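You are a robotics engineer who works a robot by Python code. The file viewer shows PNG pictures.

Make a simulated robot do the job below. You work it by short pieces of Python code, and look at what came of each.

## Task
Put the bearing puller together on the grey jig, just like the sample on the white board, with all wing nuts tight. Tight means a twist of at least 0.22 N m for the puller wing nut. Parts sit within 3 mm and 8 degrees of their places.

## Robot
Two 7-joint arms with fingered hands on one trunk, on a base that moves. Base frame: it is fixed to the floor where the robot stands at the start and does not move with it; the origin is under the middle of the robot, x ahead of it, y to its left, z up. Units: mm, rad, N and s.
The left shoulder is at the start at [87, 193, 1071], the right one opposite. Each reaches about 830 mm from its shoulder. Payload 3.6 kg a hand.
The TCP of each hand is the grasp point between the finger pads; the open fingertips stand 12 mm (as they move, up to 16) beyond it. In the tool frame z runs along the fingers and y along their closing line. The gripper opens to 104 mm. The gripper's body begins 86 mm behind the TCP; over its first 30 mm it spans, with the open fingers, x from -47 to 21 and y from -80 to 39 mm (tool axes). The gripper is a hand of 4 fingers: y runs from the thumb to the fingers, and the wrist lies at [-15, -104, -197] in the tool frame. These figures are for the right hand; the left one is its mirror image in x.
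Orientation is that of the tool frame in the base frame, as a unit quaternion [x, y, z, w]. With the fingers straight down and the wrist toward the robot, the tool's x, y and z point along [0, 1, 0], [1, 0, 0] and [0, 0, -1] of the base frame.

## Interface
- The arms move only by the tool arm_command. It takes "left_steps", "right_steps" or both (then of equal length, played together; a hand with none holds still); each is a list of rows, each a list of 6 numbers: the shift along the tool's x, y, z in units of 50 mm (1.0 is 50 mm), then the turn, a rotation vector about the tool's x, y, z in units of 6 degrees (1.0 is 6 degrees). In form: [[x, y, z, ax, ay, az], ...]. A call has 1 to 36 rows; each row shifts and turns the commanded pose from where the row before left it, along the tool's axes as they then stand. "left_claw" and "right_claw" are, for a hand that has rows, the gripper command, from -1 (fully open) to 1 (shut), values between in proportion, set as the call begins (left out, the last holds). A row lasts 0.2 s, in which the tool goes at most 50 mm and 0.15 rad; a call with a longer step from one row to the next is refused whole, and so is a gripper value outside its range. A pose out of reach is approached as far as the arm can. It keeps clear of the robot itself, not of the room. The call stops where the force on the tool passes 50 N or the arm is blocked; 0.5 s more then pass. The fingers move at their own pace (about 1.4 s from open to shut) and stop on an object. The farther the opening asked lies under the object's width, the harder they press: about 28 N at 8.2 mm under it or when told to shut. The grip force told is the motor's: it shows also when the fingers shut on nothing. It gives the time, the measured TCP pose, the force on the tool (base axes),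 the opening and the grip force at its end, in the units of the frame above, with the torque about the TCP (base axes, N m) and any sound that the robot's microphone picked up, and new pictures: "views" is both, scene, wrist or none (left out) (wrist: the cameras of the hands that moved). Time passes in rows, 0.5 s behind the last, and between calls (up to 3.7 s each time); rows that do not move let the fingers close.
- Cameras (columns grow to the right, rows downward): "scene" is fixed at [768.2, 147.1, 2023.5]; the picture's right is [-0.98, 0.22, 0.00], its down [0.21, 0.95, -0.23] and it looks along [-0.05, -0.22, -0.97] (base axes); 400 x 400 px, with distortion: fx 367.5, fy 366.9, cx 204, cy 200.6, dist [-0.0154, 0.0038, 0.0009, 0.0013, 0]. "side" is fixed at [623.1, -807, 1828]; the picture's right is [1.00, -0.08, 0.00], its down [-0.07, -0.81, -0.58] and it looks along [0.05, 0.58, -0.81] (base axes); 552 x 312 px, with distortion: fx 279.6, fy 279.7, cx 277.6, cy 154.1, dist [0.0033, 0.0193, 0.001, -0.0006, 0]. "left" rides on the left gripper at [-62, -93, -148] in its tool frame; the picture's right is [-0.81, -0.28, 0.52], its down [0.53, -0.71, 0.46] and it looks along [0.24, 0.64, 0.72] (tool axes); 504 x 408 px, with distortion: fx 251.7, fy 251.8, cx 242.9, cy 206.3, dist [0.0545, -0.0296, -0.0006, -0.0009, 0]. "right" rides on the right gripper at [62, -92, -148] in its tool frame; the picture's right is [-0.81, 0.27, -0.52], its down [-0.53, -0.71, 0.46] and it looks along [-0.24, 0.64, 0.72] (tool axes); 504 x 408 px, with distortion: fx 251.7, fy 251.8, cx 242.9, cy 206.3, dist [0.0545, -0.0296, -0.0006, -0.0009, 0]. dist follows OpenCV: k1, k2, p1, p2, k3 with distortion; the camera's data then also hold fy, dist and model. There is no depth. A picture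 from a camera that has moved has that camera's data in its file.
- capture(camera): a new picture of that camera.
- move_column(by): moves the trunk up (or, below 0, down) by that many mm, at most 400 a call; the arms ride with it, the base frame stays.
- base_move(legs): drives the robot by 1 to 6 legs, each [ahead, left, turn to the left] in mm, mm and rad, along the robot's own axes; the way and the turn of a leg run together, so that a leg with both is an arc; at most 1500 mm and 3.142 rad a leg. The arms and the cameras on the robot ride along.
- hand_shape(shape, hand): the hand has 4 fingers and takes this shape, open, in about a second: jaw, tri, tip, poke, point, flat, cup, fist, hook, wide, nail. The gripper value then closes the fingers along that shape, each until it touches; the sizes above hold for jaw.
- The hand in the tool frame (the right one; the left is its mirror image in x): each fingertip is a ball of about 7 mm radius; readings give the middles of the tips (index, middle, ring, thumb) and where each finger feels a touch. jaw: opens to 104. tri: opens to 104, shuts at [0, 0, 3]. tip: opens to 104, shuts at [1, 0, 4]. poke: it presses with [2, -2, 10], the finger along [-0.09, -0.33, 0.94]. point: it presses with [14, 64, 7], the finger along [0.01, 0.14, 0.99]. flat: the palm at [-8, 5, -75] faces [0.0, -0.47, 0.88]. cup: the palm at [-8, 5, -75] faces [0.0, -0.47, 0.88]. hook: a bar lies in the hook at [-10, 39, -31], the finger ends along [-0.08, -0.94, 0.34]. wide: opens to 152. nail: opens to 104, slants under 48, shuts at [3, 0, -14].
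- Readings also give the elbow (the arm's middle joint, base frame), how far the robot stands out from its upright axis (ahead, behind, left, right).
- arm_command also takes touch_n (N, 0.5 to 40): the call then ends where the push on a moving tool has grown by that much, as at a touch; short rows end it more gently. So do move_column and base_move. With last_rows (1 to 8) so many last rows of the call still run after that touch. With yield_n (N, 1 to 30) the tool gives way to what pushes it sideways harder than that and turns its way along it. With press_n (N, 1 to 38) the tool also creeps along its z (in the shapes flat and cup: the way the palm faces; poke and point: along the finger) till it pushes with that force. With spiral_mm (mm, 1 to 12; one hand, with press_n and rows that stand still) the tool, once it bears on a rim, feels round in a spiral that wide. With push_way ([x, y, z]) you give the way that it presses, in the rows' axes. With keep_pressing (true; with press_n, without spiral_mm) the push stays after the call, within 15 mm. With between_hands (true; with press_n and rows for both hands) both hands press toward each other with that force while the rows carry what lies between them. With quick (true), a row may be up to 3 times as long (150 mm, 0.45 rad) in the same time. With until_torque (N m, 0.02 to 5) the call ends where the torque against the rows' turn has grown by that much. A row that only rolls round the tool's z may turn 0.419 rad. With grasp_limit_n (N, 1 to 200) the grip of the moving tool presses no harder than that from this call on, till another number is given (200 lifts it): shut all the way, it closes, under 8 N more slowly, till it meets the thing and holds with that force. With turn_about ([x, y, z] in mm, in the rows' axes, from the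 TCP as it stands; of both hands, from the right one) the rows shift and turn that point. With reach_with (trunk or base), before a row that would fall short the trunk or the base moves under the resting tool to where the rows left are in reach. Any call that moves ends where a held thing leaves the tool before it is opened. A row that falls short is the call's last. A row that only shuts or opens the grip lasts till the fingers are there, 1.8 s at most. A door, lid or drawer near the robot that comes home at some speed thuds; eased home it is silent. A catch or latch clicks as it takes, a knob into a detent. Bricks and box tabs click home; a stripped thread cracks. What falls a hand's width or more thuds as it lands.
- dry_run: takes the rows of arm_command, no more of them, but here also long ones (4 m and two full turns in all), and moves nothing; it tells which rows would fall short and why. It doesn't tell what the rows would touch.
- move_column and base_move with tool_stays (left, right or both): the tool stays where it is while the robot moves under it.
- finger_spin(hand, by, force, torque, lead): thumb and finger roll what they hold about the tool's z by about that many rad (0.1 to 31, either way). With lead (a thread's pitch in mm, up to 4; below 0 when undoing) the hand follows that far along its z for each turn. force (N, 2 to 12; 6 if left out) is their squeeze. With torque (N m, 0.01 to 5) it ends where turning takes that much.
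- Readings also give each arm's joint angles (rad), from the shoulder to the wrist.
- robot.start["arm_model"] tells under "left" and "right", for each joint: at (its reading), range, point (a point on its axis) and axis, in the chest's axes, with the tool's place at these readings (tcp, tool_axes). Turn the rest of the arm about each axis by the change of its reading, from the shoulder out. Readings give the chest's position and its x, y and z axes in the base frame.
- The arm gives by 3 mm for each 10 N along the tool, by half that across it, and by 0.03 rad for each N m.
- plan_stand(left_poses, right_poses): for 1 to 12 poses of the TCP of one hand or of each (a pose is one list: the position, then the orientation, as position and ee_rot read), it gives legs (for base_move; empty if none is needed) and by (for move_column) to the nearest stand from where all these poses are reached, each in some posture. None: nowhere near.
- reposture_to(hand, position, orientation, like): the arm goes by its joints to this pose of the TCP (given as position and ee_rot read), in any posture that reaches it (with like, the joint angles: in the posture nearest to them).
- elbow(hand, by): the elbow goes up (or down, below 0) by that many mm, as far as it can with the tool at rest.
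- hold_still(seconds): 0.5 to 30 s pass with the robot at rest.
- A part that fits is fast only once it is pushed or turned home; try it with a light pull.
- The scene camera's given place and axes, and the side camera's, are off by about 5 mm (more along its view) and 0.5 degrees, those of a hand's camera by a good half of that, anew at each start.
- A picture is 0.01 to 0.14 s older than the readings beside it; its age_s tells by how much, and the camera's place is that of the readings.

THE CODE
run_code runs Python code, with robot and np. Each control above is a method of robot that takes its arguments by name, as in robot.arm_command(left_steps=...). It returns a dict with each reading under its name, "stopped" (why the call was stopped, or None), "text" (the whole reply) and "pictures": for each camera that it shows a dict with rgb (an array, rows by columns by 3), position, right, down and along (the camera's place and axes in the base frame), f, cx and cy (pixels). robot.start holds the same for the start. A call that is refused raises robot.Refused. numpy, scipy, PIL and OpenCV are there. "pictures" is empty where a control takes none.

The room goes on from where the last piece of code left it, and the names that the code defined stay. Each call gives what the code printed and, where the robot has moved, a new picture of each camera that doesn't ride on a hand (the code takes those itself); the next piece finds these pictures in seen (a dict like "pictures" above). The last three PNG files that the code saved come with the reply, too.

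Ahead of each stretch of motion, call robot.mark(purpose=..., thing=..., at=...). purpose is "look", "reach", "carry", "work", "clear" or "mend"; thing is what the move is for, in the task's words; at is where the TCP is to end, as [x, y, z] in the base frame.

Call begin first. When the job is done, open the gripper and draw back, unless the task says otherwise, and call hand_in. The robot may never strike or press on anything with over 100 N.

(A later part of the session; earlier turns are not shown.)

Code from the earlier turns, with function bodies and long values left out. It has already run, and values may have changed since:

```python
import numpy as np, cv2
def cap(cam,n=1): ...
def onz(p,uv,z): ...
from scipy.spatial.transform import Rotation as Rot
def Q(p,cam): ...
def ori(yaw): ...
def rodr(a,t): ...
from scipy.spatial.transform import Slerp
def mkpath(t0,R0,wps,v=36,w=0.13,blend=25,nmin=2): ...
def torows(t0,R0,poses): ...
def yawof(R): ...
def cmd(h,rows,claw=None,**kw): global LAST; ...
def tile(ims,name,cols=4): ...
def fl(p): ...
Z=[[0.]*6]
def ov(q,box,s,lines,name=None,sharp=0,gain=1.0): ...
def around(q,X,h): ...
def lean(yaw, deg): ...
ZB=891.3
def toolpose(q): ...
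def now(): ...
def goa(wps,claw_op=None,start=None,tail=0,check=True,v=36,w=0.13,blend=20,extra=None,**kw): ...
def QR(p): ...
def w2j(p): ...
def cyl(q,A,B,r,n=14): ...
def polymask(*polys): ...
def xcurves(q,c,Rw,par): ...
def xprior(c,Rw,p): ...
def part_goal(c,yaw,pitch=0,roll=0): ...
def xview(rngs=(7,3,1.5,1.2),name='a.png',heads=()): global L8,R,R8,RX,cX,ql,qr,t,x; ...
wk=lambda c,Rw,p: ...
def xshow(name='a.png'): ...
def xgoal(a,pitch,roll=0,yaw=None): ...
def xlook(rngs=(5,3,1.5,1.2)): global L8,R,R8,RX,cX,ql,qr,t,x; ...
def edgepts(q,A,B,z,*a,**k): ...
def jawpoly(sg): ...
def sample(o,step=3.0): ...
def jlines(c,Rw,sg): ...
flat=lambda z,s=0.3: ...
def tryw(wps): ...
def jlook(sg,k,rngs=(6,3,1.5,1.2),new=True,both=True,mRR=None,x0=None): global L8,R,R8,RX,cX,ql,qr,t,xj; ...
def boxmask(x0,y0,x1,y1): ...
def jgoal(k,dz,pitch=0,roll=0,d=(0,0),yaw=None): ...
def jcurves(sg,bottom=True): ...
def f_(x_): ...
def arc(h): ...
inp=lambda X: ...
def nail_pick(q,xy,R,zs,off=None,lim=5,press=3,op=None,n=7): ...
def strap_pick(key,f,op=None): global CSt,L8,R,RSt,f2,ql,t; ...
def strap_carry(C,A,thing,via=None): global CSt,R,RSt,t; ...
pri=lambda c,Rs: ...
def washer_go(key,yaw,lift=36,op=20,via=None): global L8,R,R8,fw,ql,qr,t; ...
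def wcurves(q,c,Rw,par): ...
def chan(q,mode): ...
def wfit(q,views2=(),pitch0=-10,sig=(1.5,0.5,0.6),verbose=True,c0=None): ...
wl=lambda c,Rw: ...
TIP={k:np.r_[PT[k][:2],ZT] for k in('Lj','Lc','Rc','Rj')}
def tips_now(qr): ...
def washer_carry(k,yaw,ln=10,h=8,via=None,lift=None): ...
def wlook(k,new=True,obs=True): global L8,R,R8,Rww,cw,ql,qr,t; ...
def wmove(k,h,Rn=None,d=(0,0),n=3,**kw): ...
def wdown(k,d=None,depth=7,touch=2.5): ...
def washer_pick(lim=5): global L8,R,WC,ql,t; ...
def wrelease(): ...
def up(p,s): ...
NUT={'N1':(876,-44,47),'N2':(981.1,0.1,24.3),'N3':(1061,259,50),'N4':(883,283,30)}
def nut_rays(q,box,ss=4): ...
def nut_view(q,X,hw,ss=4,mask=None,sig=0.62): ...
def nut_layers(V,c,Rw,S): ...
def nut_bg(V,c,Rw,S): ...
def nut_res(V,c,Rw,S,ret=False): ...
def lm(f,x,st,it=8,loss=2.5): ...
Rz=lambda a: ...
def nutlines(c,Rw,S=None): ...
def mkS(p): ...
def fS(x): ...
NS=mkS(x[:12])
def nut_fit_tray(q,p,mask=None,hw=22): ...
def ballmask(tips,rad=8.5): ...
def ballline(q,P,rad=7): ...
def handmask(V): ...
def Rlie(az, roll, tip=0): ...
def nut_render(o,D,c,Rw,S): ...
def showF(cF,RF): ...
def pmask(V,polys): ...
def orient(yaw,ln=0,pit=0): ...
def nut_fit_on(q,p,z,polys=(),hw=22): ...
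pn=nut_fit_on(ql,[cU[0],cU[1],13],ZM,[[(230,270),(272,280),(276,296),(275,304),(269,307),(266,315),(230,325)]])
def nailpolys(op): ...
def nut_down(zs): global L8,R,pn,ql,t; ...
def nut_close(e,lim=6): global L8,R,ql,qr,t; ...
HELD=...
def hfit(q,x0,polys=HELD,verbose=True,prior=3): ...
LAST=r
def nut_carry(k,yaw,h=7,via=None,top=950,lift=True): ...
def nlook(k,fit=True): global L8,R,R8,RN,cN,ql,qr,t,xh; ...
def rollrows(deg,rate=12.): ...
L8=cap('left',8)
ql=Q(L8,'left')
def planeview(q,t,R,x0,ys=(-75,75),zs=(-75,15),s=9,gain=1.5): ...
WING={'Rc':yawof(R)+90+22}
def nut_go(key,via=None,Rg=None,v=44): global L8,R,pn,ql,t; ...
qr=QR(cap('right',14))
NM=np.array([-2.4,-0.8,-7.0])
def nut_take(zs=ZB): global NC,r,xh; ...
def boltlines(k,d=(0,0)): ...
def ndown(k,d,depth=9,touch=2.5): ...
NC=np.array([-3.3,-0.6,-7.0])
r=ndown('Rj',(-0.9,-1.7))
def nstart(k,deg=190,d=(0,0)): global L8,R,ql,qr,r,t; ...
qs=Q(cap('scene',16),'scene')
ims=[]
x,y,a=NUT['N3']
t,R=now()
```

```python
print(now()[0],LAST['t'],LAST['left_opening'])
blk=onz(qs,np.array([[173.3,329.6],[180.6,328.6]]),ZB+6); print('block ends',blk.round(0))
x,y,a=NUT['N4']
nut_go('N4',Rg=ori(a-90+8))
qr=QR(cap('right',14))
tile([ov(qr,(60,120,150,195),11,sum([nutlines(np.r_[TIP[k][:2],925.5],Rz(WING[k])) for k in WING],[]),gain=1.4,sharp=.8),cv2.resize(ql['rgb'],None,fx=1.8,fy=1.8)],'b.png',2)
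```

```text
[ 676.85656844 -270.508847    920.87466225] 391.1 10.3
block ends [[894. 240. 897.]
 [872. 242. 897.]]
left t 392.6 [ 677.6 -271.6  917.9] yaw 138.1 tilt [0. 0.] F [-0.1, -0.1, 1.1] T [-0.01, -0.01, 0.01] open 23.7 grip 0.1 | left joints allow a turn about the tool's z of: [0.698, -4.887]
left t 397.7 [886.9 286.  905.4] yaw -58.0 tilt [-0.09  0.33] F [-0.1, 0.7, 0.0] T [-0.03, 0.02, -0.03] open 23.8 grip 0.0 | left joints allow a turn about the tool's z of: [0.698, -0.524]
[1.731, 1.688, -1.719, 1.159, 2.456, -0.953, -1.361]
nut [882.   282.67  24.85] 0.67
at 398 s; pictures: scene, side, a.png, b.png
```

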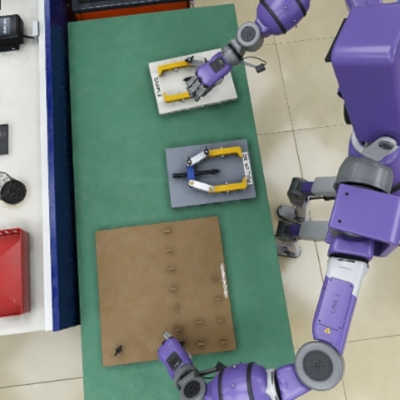

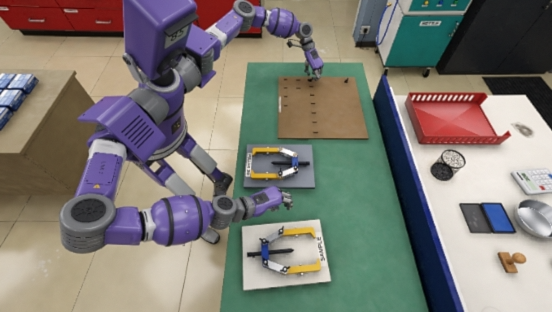

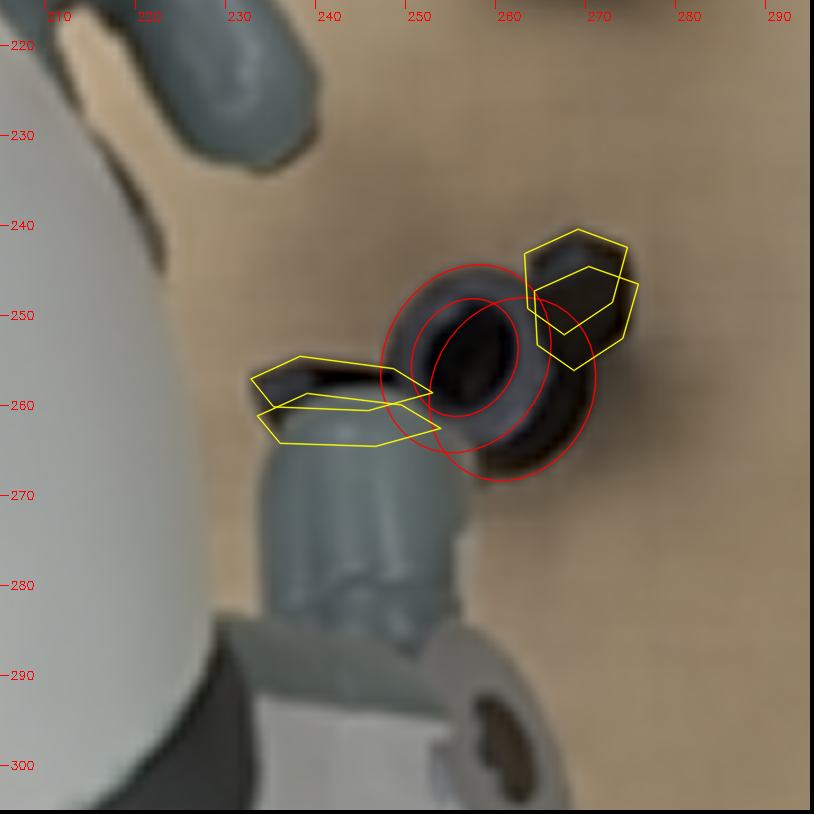

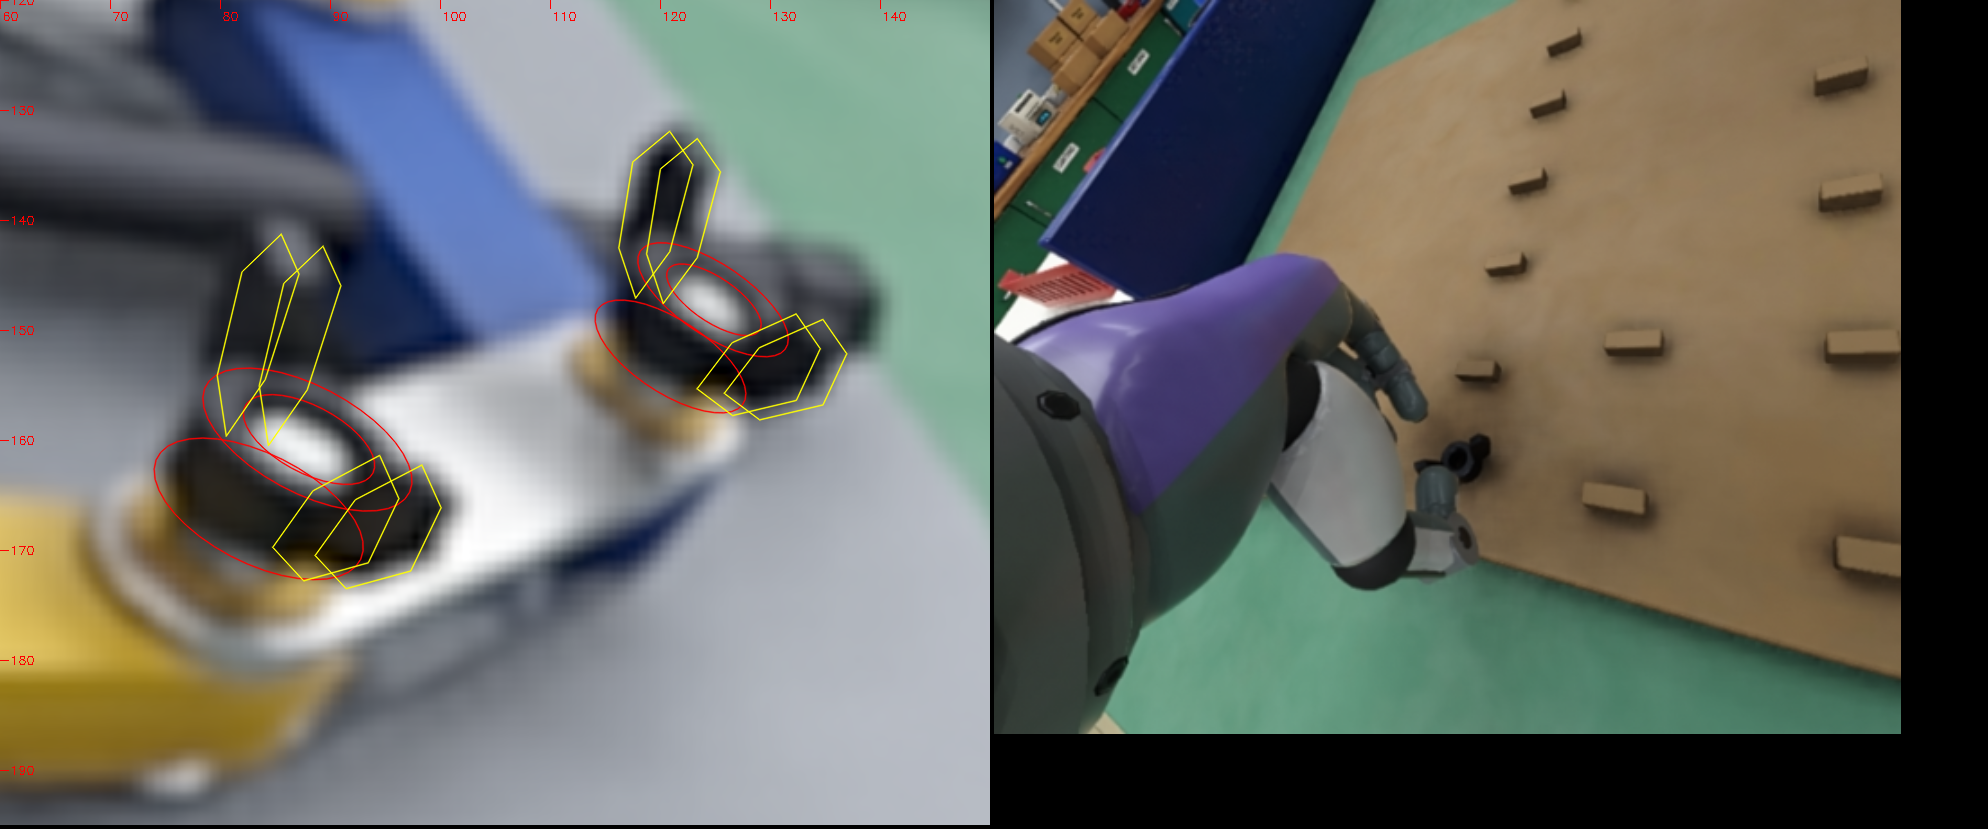

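```python
def nut_down(zs):
    global pn,ql,t,R,L8
    t0,R0=toolpose(ql); R2=ori(yawof(R0)); p1=np.r_[pn[:2],zs+4]-R2@NM
    goa([(np.r_[p1[:2],t0[2]-7],R2),(p1,R2)],start=(t0,R0),v=8,blend=3)
    L8=cap('left',8); ql=Q(L8,'left'); t,R=toolpose(ql); pn=nut_fit_on(ql,pn,zs,nailpolys(24))
    e=R.T@(np.r_[pn[:2],zs]-t)-NM; print('left over',e.round(1))
    tile([ov(ql,(205,215,295,305),9,nutlines(np.r_[pn[:2],zs],Rz(pn[2])),gain=1.5,sharp=.4)],'b.png',1)
    return e
nut_take()
```

```text
left t 398.8 [885.1 283.1 889.7] yaw -58.0 tilt [ 0.21 -0.3 ] F [-0.6, 0.1, -0.9] T [-0.01, -0.04, -0.01] open 23.8 grip 0.1 | left joints allow a turn about the tool's z of: [0.698, -0.524]
nut [883.07 284.77  24.73] 0.56
left over [ 0.3 -0.7  5.8]
left t 400.4 [886.2 284.  882.8] yaw -58.0 tilt [ 0.35 -0.38] F [0.5, 0.1, 3.1] T [-0.07, -0.01, 0.05] open 24.4 grip 0.0 | left joints allow a turn about the tool's z of: [0.698, -0.524]
[0.12, -0.09, 0.49] [[-5.1, 15.2, -6.6], None, None, [-1.2, -20.1, -7.0]]
left t 401.6 [885.8 282.5 882.1] yaw -58.0 tilt [ 0.32 -0.27] F [1.3, -0.5, 1.3] T [-0.03, -0.02, 0.0] open 13.9 grip 5.8 | left joints allow a turn about the tool's z of: [0.698, -0.524]
[0.15, 0.03, 2.7] [[-3.9, 11.6, -15.3], [9.4, -3.4, -49.1], [24.7, -6.4, -57.3], [-3.6, -14.8, -16.2]] [[-5.4, 9.9, -12.4], None, None, [-1.7, -9.0, -14.2]]
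in hand [-2.4 -0.2 -7.2 -6.2  3.1 -6.5] [0.11 0.15 0.19 0.44 0.53 0.29] 1.75
at 402 s; pictures: scene, side, b.png, a.png
```

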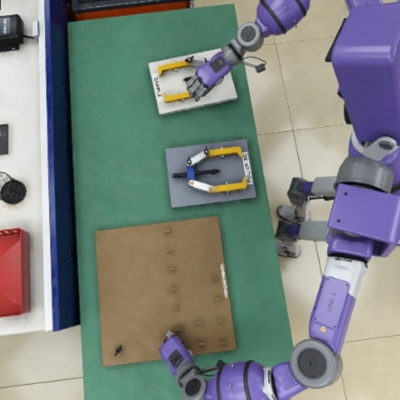

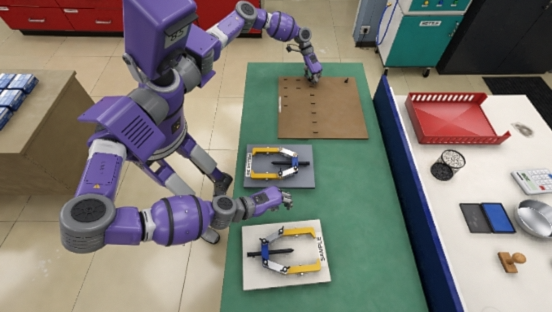

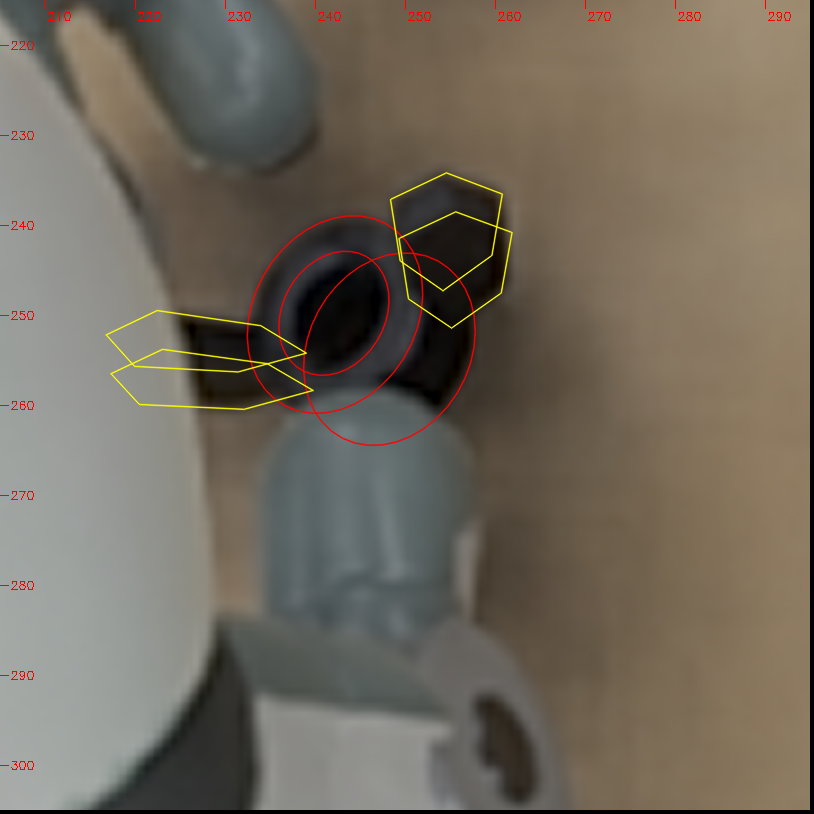

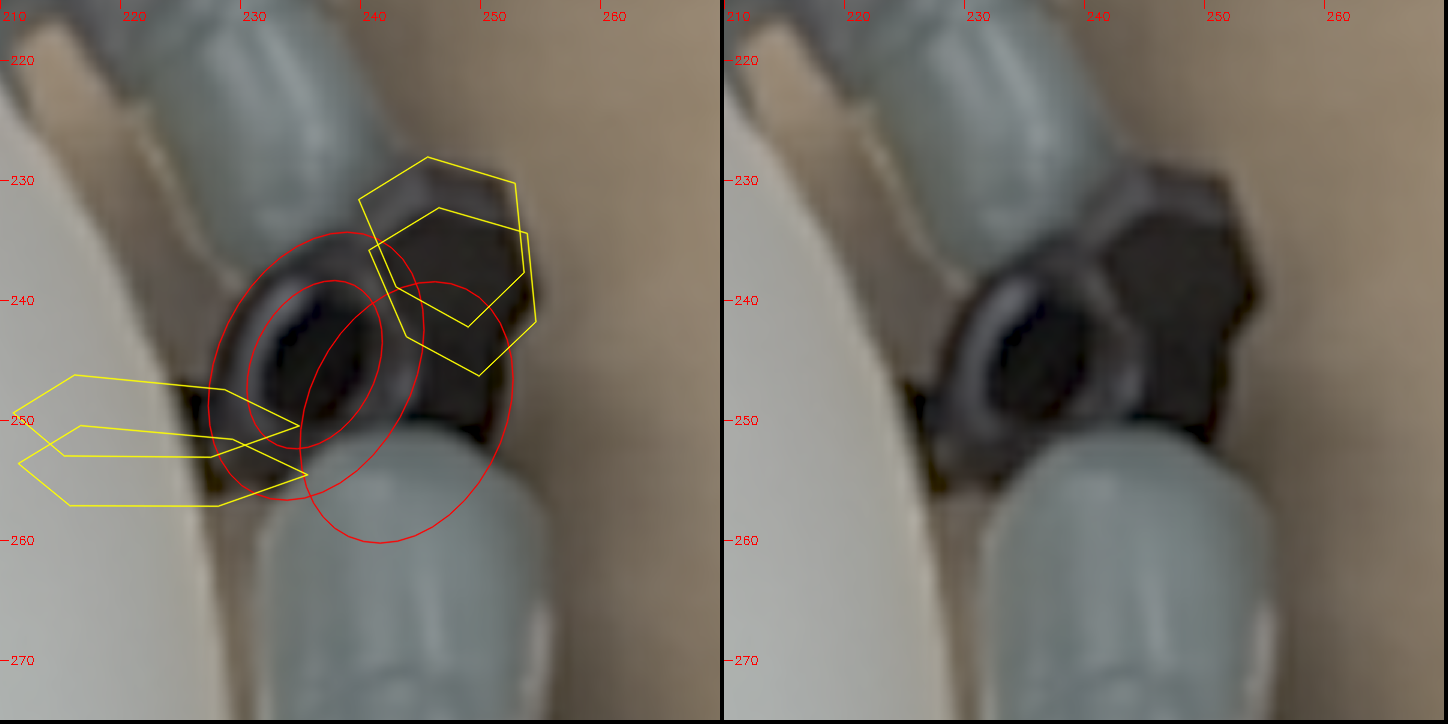

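```python
NC=np.array([-2.6,-0.6,-7.0])
r=nut_carry('Lj',-34,h=8,top=930); nlook('Lj')
tile([ov(q_,around(q_,TIP['Lj']-[0,0,6],h_),560/(2*h_),boltlines('Lj'),gain=1.3,sharp=.5) for q_,h_ in((ql,20),(qr,16))],'b.png',2)
```

```text
left t 405.4 [ 694.1 -141.2  935.3] yaw -34.2 tilt [0.2  0.11] F [-0.5, 0.3, -0.4] T [0.01, -0.02, -0.02] open 10.1 grip 5.4 | left joints allow a turn about the tool's z of: [4.363, -1.571]
[[-3.6, 11.2, -14.0], [9.2, -2.4, -59.8], [24.7, -4.6, -65.4], [-3.6, -14.1, -15.2]] [[-3.7, 6.7, -13.7], None, None, [-1.3, -9.3, -15.1]] [1.534, 1.045, -1.365, 2.456, 0.635, -1.47, 1.353]
reg ['far22', 'left16', 'right32', 'l122', 'l28'] [-0.09  0.   -0.09] [0.02 0.11 0.01] rms 0.32
in hand [ -4.5  -1.6  -8.7 -16.9   2.2 -12.5] [0.06 0.08 0.12 0.1  0.17 0.16] 5.11
nut - tip [-1.9  3.4 11.6]  by NC [ 0.   4.5 10. ]
at 405 s; pictures: scene, side, a.png, b.png
```

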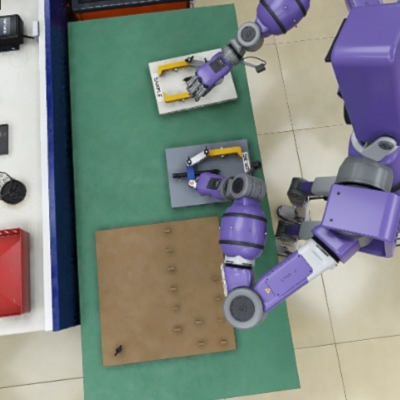

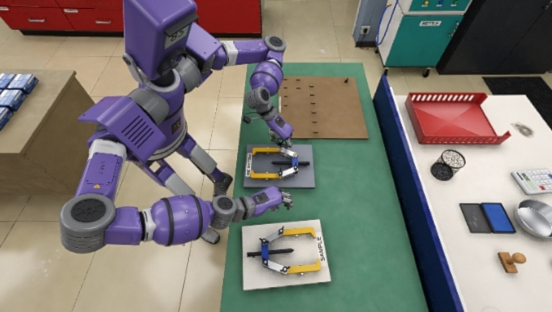

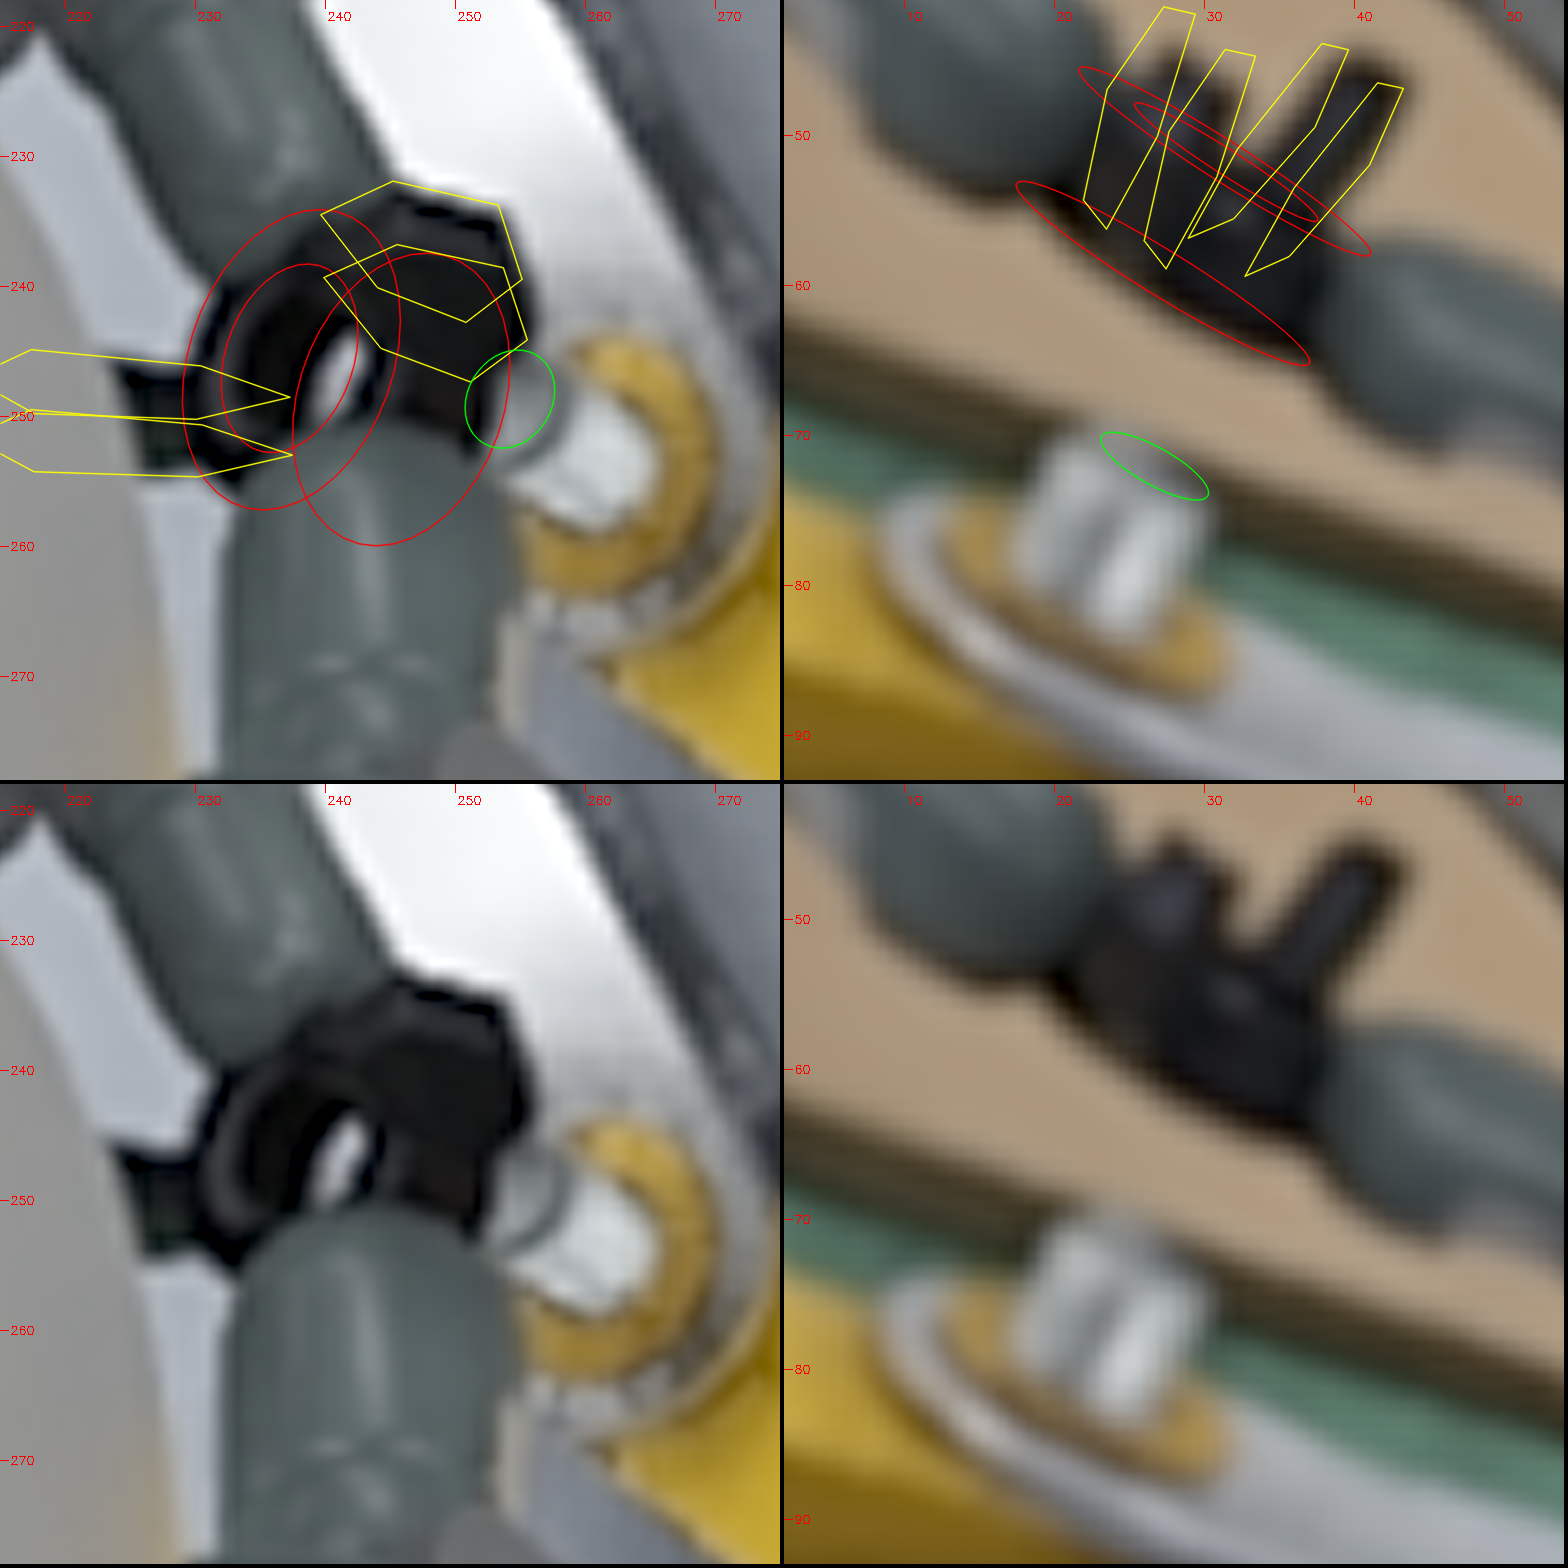

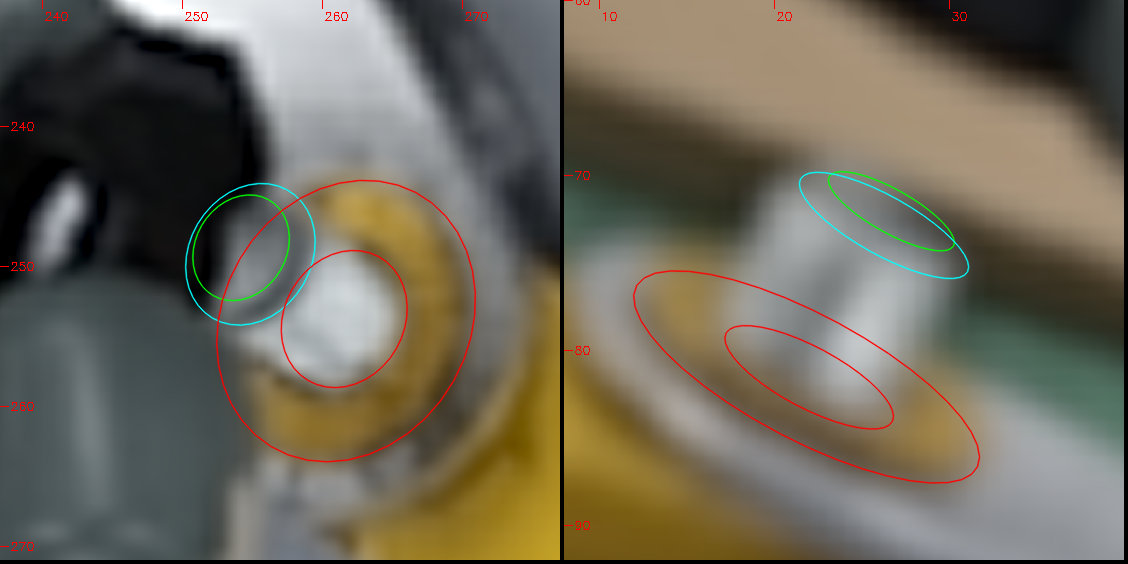

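```python
F_=np.diag([1,-1,-1.])
def Wn(x,tt,RR): return tt+RR@x[:3],RR@rodr([1,0,0],np.radians(x[4]))@rodr([0,1,0],np.radians(x[5]))@F_@Rz(x[3])
def hfit2(x0,polysR,polysL=HELD,off0=(0,0)):
    x=np.r_[x0,off0].astype(float); cc=t+R@(x[:3]-[0,0,8])
    V1=nut_view(ql,cc,24,ss=3); V1['mask']=pmask(V1,polysL); V2=nut_view(qr,cc,18,ss=4,sig=.95); V2['mask']=pmask(V2,polysR)
    def W2(x): c,Rw=Wn(x,t,R); return c+x[6]*qr['right']+x[7]*qr['down'],Rw
    for rep in range(3):
        nut_bg(V1,*Wn(x,t,R),NS); nut_bg(V2,*W2(x),NS)
        x,sd,rms=lm(lambda x:np.r_[nut_res(V1,*Wn(x,t,R),NS),nut_res(V2,*W2(x),NS)*2,(x[2]+7.3)*3,x[6:]*3],x,[.4,.4,.4,2,2,2,.4,.4],it=4)
    print(x.round(1),sd.round(2),round(rms,2))
    tile([ov(ql,(215,218,275,278),13,nutlines(*Wn(x,t,R)),gain=2,sharp=.4),ov(qr,around(qr,cc,22),17,nutlines(*W2(x)),gain=1.7,sharp=.8)],'a.png',2); return x
x2=hfit2([-3.5,-1,-7.5,-14,1,-8],[[(0,30),(23,35),(25,45),(23,50),(20,55),(0,58)],[(38,56),(60,56),(60,80),(36,80),(37,66)],[(0,62),(40,68),(40,90),(0,90)]],HELD+[[(252,244),(275,240),(275,270),(252,270)]])
```

```text
[ -2.4   0.4  -5.2 -16.9   2.2  -6.8  -0.8  -2.8] [0.05 0.07 0.09 0.07 0.2  0.11 0.07 0.12] 2.6
at 405 s; pictures: a.png
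```

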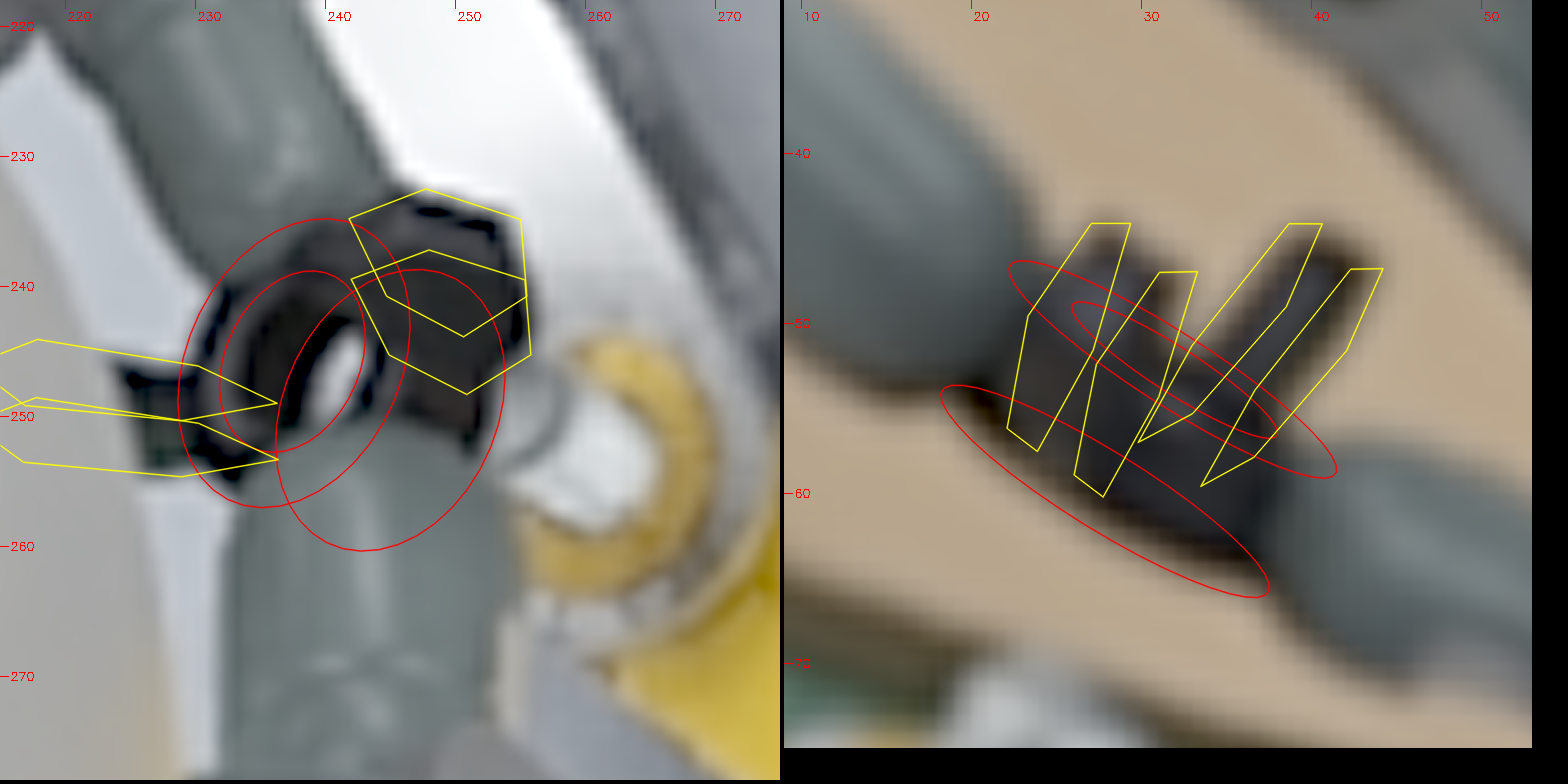

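```python
NC=np.array([-3.5,-0.8,-7.2]); Rn=lean(yawof(R),-6); c0=t+R@NC; c1=TIP['Lj']+[-0.2,0.1,4.5]; sl=Slerp([0,1],Rot.from_matrix([R,Rn])); P=[]
for s,u in((.25,.5),(.6,.9),(1,1)):
    Ri=sl(u).as_matrix(); P.append((np.r_[c0[:2]+(c1-c0)[:2]*u,c0[2]+(c1-c0)[2]*s]-Ri@NC,Ri))
r=cmd('left',torows(t,R,P)); print(r.get('left_touch'))
xh=np.array([-3.5,-0.8,-7.2,-17,2,-8]); nlook('Lj',fit=False)
```

```text
left t 406.2 [ 692.9 -144.8  926.4] yaw -34.3 tilt [3.37 4.89] F [0.1, 0.7, 0.6] T [-0.03, -0.02, 0.02] open 10.1 grip 6.3 | left joints allow a turn about the tool's z of: [4.363, -1.396]
[[-3.4, 7.1, -14.2], None, None, [-1.6, -8.6, -15.2]]
reg ['far22', 'left14', 'right30', 'l118', 'l26'] [ 0.5  -0.99  0.44] [ 0.03  0.16 -0.03] rms 0.36
nut - tip [-2.1 -0.4  1.3]  by NC [-2.1 -0.4  1.3]
at 406 s; pictures: scene, side, a.png
```

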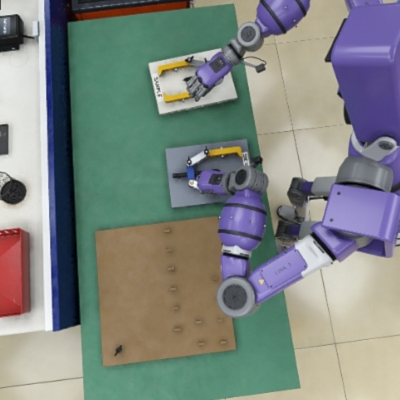

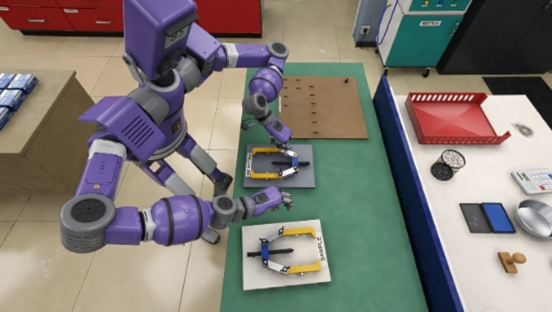

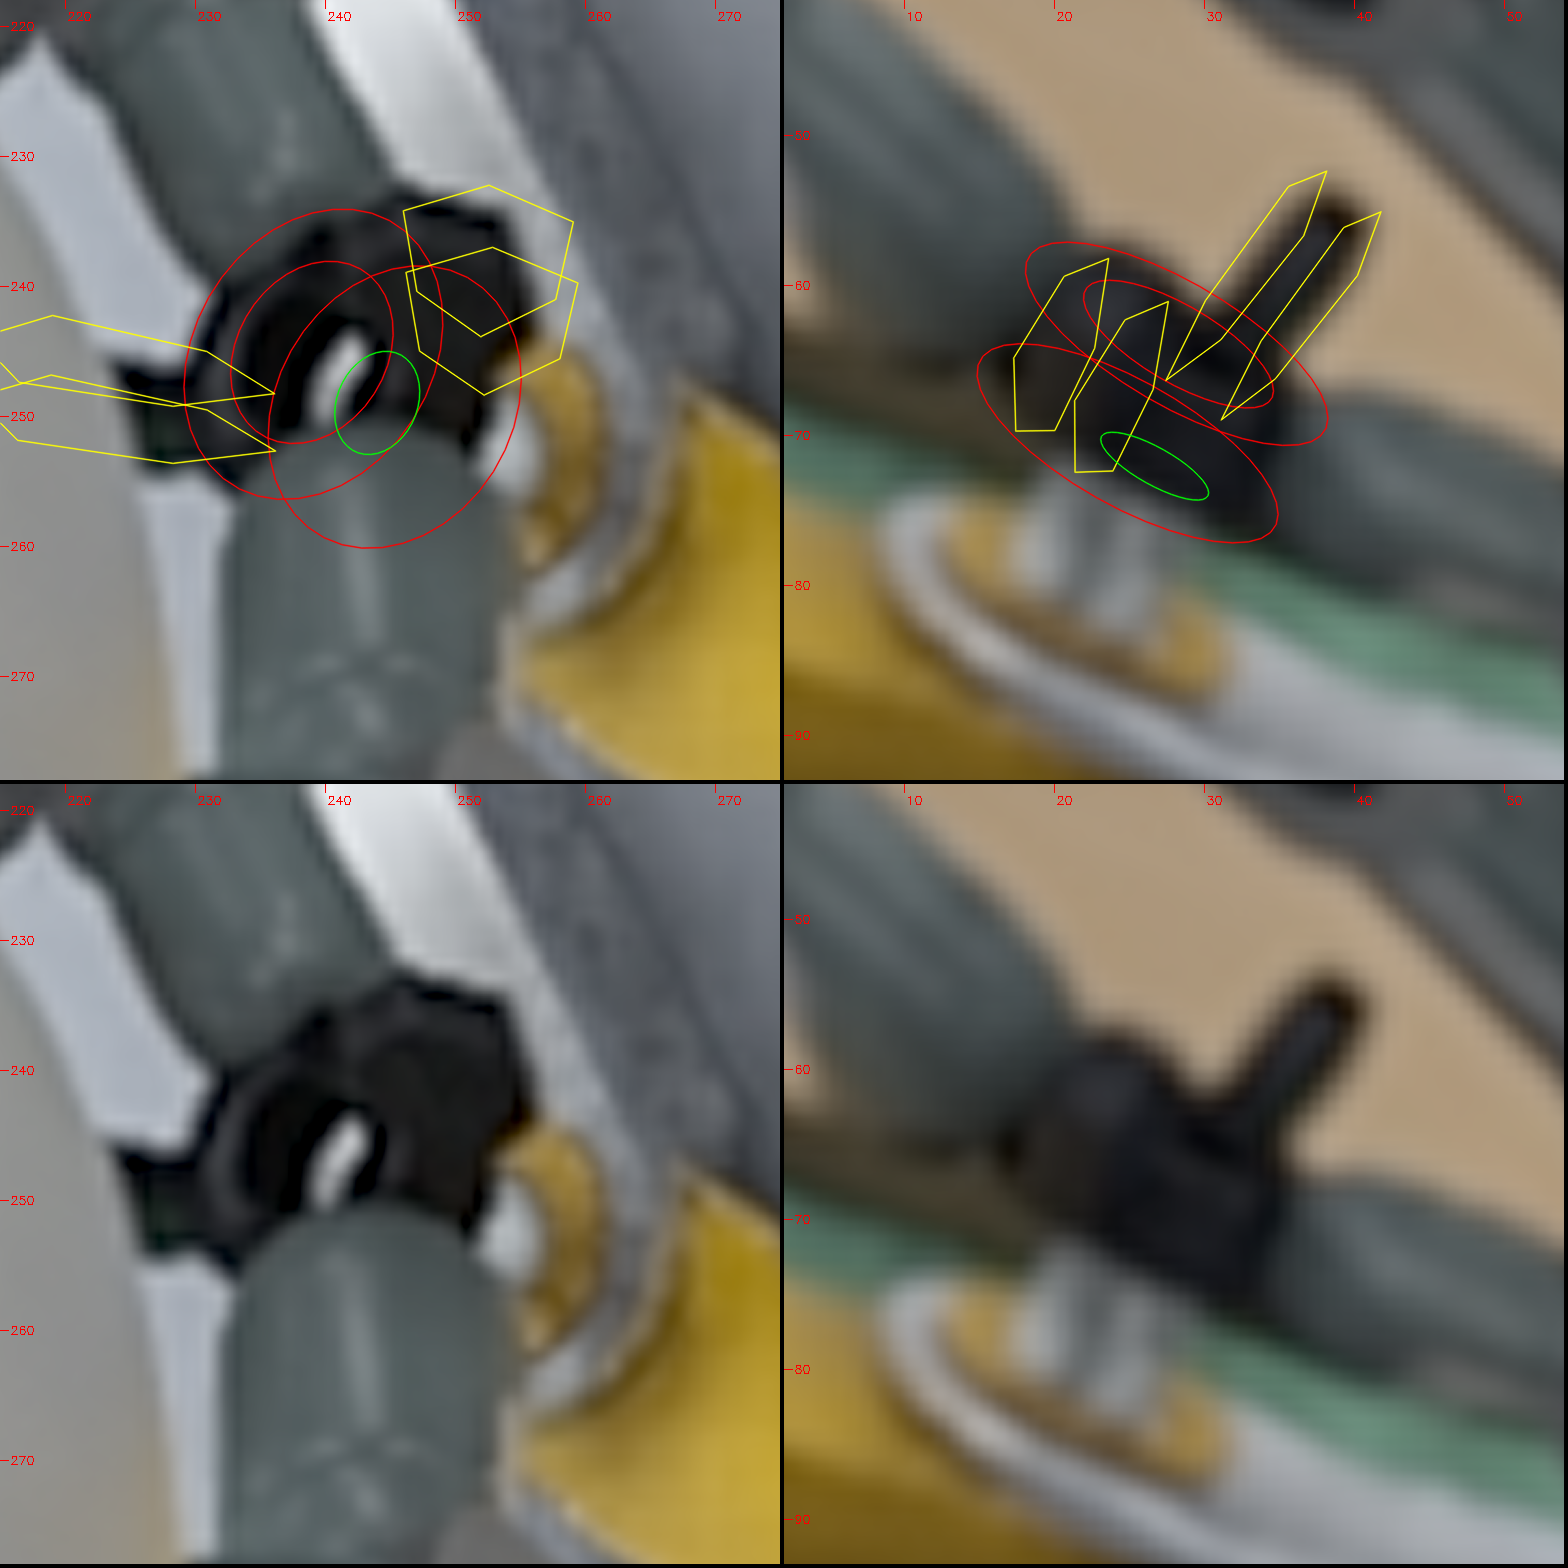

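```python
r=ndown('Lj',(1.7,0.3),depth=9); nlook('Lj')
```

```text
left t 408.5 [ 694.7 -146.6  919. ] yaw -34.3 tilt [3.37 4.89] F [-0.2, 0.1, 1.6] T [0.0, -0.01, 0.0] open 10.7 grip 6.6 | left joints allow a turn about the tool's z of: [4.363, -1.396] / stopped in row 9 (left hand): the force on the tool changed by as much as was asked; the commanded pose now lies on the row's line, as far along as the tool got
[[-3.6, 11.2, -14.0], [9.2, -2.4, -59.8], [24.7, -4.6, -65.4], [-3.6, -14.1, -15.2]] [[-3.6, 5.5, -13.2], None, None, [-1.6, -9.4, -14.8]]
reg ['far21', 'left14', 'right31', 'l116', 'l25'] [-0.91 -0.22  0.82] [-0.02  0.05 -0.07] rms 0.34
in hand [ -3.4  -0.9  -8.1 -16.9   0.1  -7.4] [0.08 0.07 0.11 0.14 0.27 0.26] 1.76
nut - tip [-0.8 -1.4 -5.6]  by NC [-0.7 -1.4 -6.5]
at 408 s; pictures: scene, side, a.png
```

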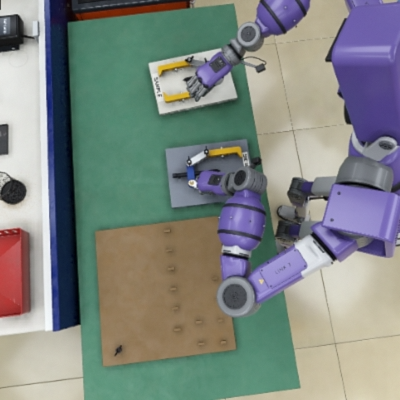

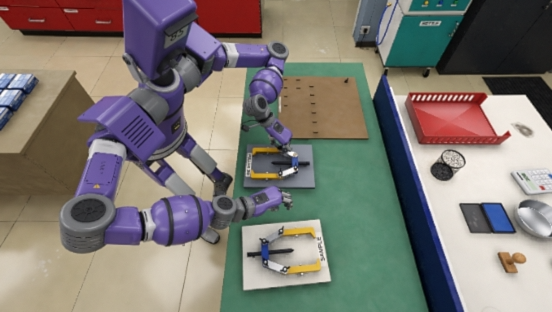

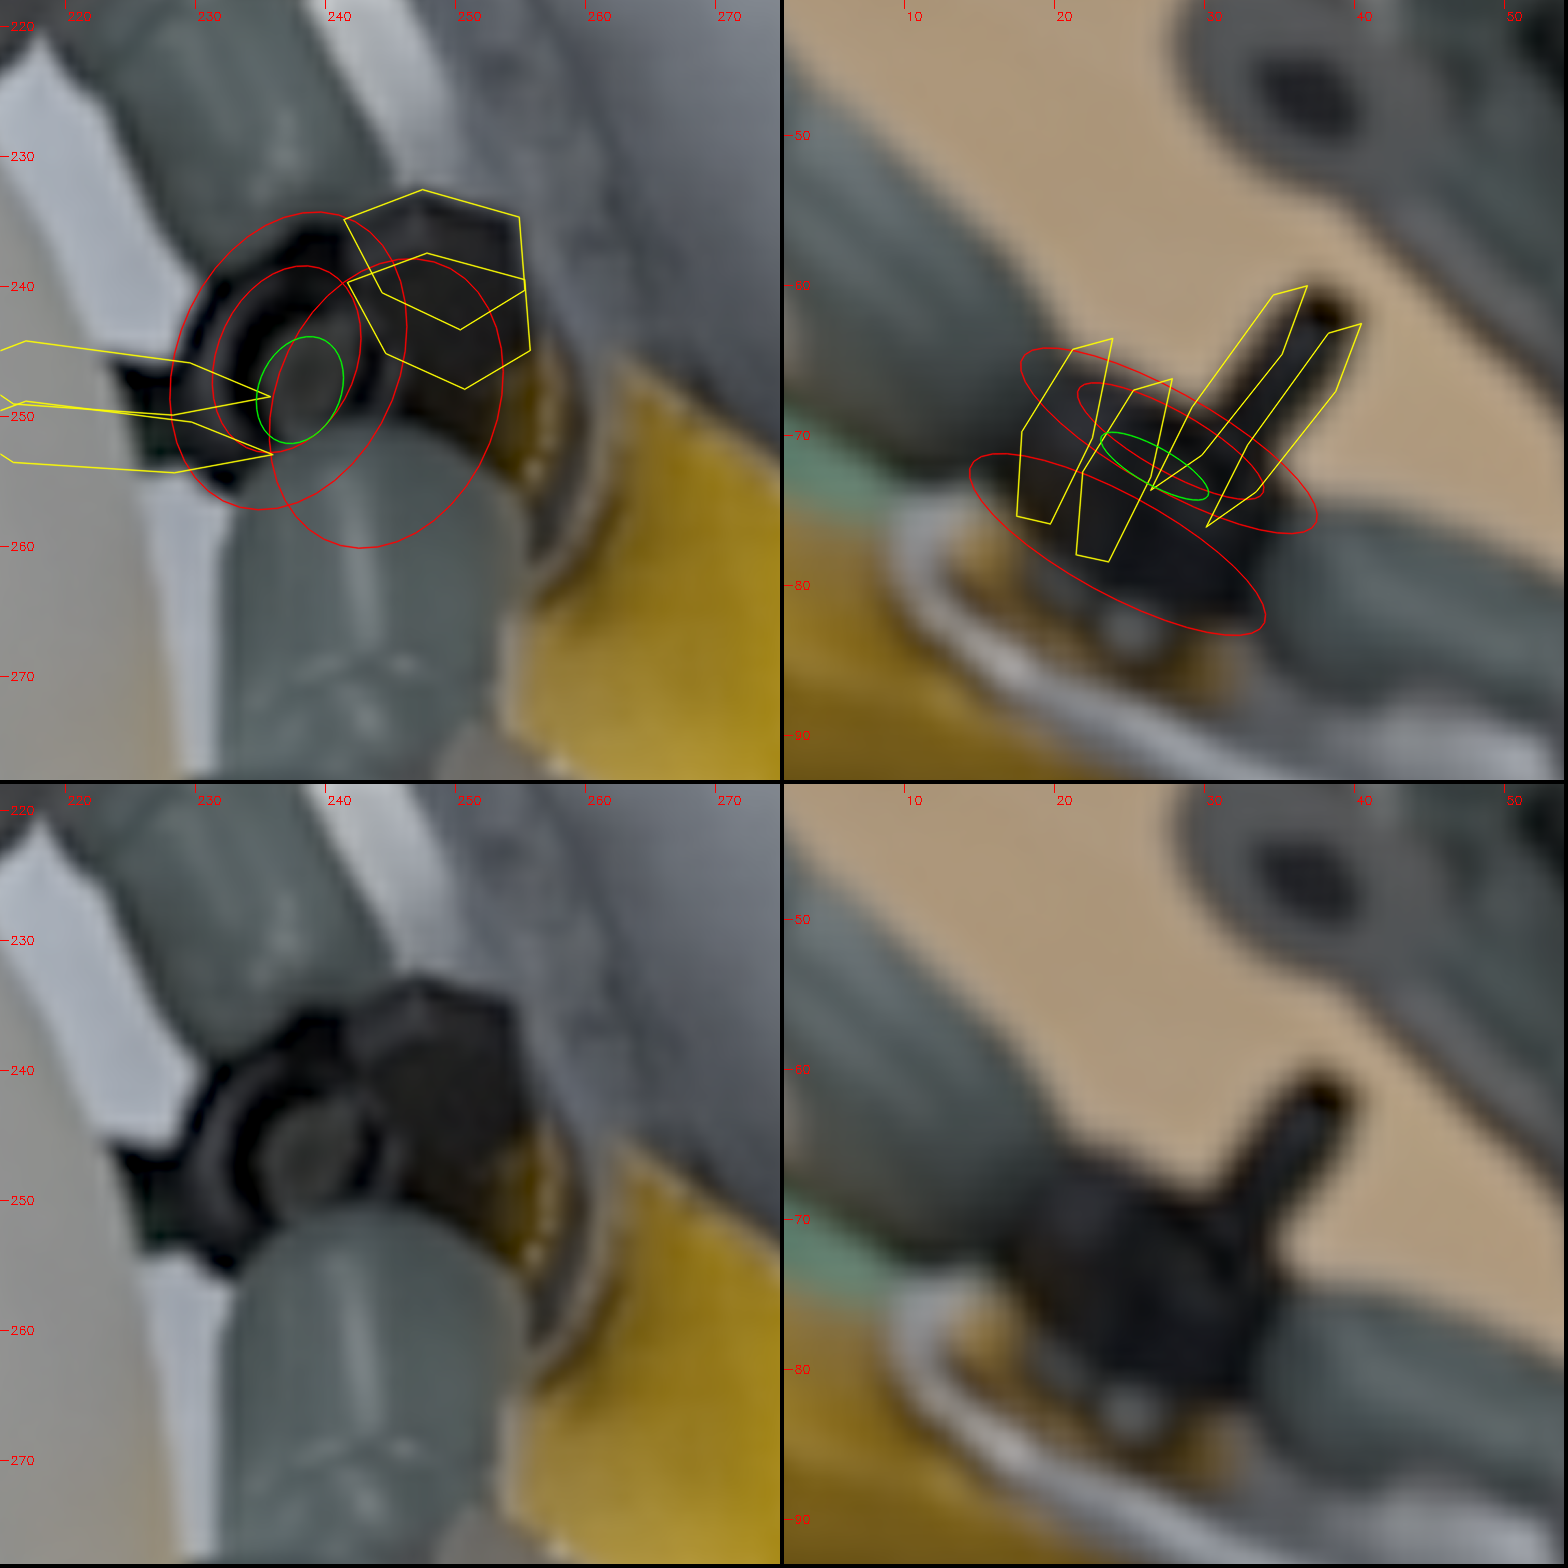

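```python
def nstart(k,deg=190,d=(0,0),up=3.0):
    global t,R,ql,qr,r,L8
    robot.mark(purpose='work',thing='wing nut',at=fl(t)); dn=R.T@[0,0,-1.]; tilted=dn[2]<np.cos(np.radians(2))
    e=R.T@np.r_[d,0]/50; rr=rollrows(deg,8.4 if tilted else 12)
    if tilted: rr=[[0,0,0]+[float(v) for v in dn*q_[5]] for q_ in rr]
    rows=[[float(e[0]),float(e[1]),float(e[2]),0,0,0]]+Z+rr; ta=[float(v) for v in NC]
    x_=robot.dry_run(left_steps=rows); assert 'every row' in x_['text'],x_['text']
    r=cmd('left',rows,press_n=3,turn_about=ta,until_torque=0.2,push_way=[float(v) for v in dn]); print(r['left_joint angles'])
    q0=Q(cap('left',8),'left'); t,R=toolpose(q0); print('NC - tip',(t+R@NC-TIP[k]).round(1))
    if r['stopped'] is None:
        r=cmd('left',torows(t,R,[(t+[0,0,up/2],R),(t+[0,0,up],R)])+Z*2); print('pull',r.get('left_mean force'))
    L8=cap('left',8); ql=Q(L8,'left'); qr=QR(cap('right',14)); t,R=toolpose(ql); print('NC - tip',(t+R@NC-TIP[k]).round(1))
    WING[k]=(yawof(R)+90+25)%180
    tile([ov(q0,(215,215,275,275),11,[],gain=1.7,sharp=.4),ov(ql,(215,215,275,275),11,[],gain=1.7,sharp=.4),ov(qr,around(qr,TIP[k],24),13,[],gain=1.4,sharp=.8)],'a.png',3)
nstart('Lj',200,(0.3,0.7))
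```

```text
left t 414.4 [ 687.9 -149.   914.7] yaw 125.9 tilt [-4.66 -3.07] F [-0.6, 2.0, 2.1] T [0.02, 0.02, 0.07] open 10.8 grip 6.1 | left joints allow a turn about the tool's z of: [0.698, -5.061]
[1.737, 0.555, -1.475, 1.567, 1.813, -1.993, -2.466]
NC - tip [ 0.2 -0.6 -9.4]
left t 415.3 [ 687.4 -150.3  916.3] yaw 126.0 tilt [-4.55 -3.04] F [-1.2, 0.6, -2.0] T [-0.01, 0.02, 0.02] open 9.9 grip 6.2 | left joints allow a turn about the tool's z of: [0.698, -5.061]
pull [0.18, 1.3, -1.63]
NC - tip [ 0.2 -1.7 -7.6]
at 415 s; pictures: scene, side, a.png
```

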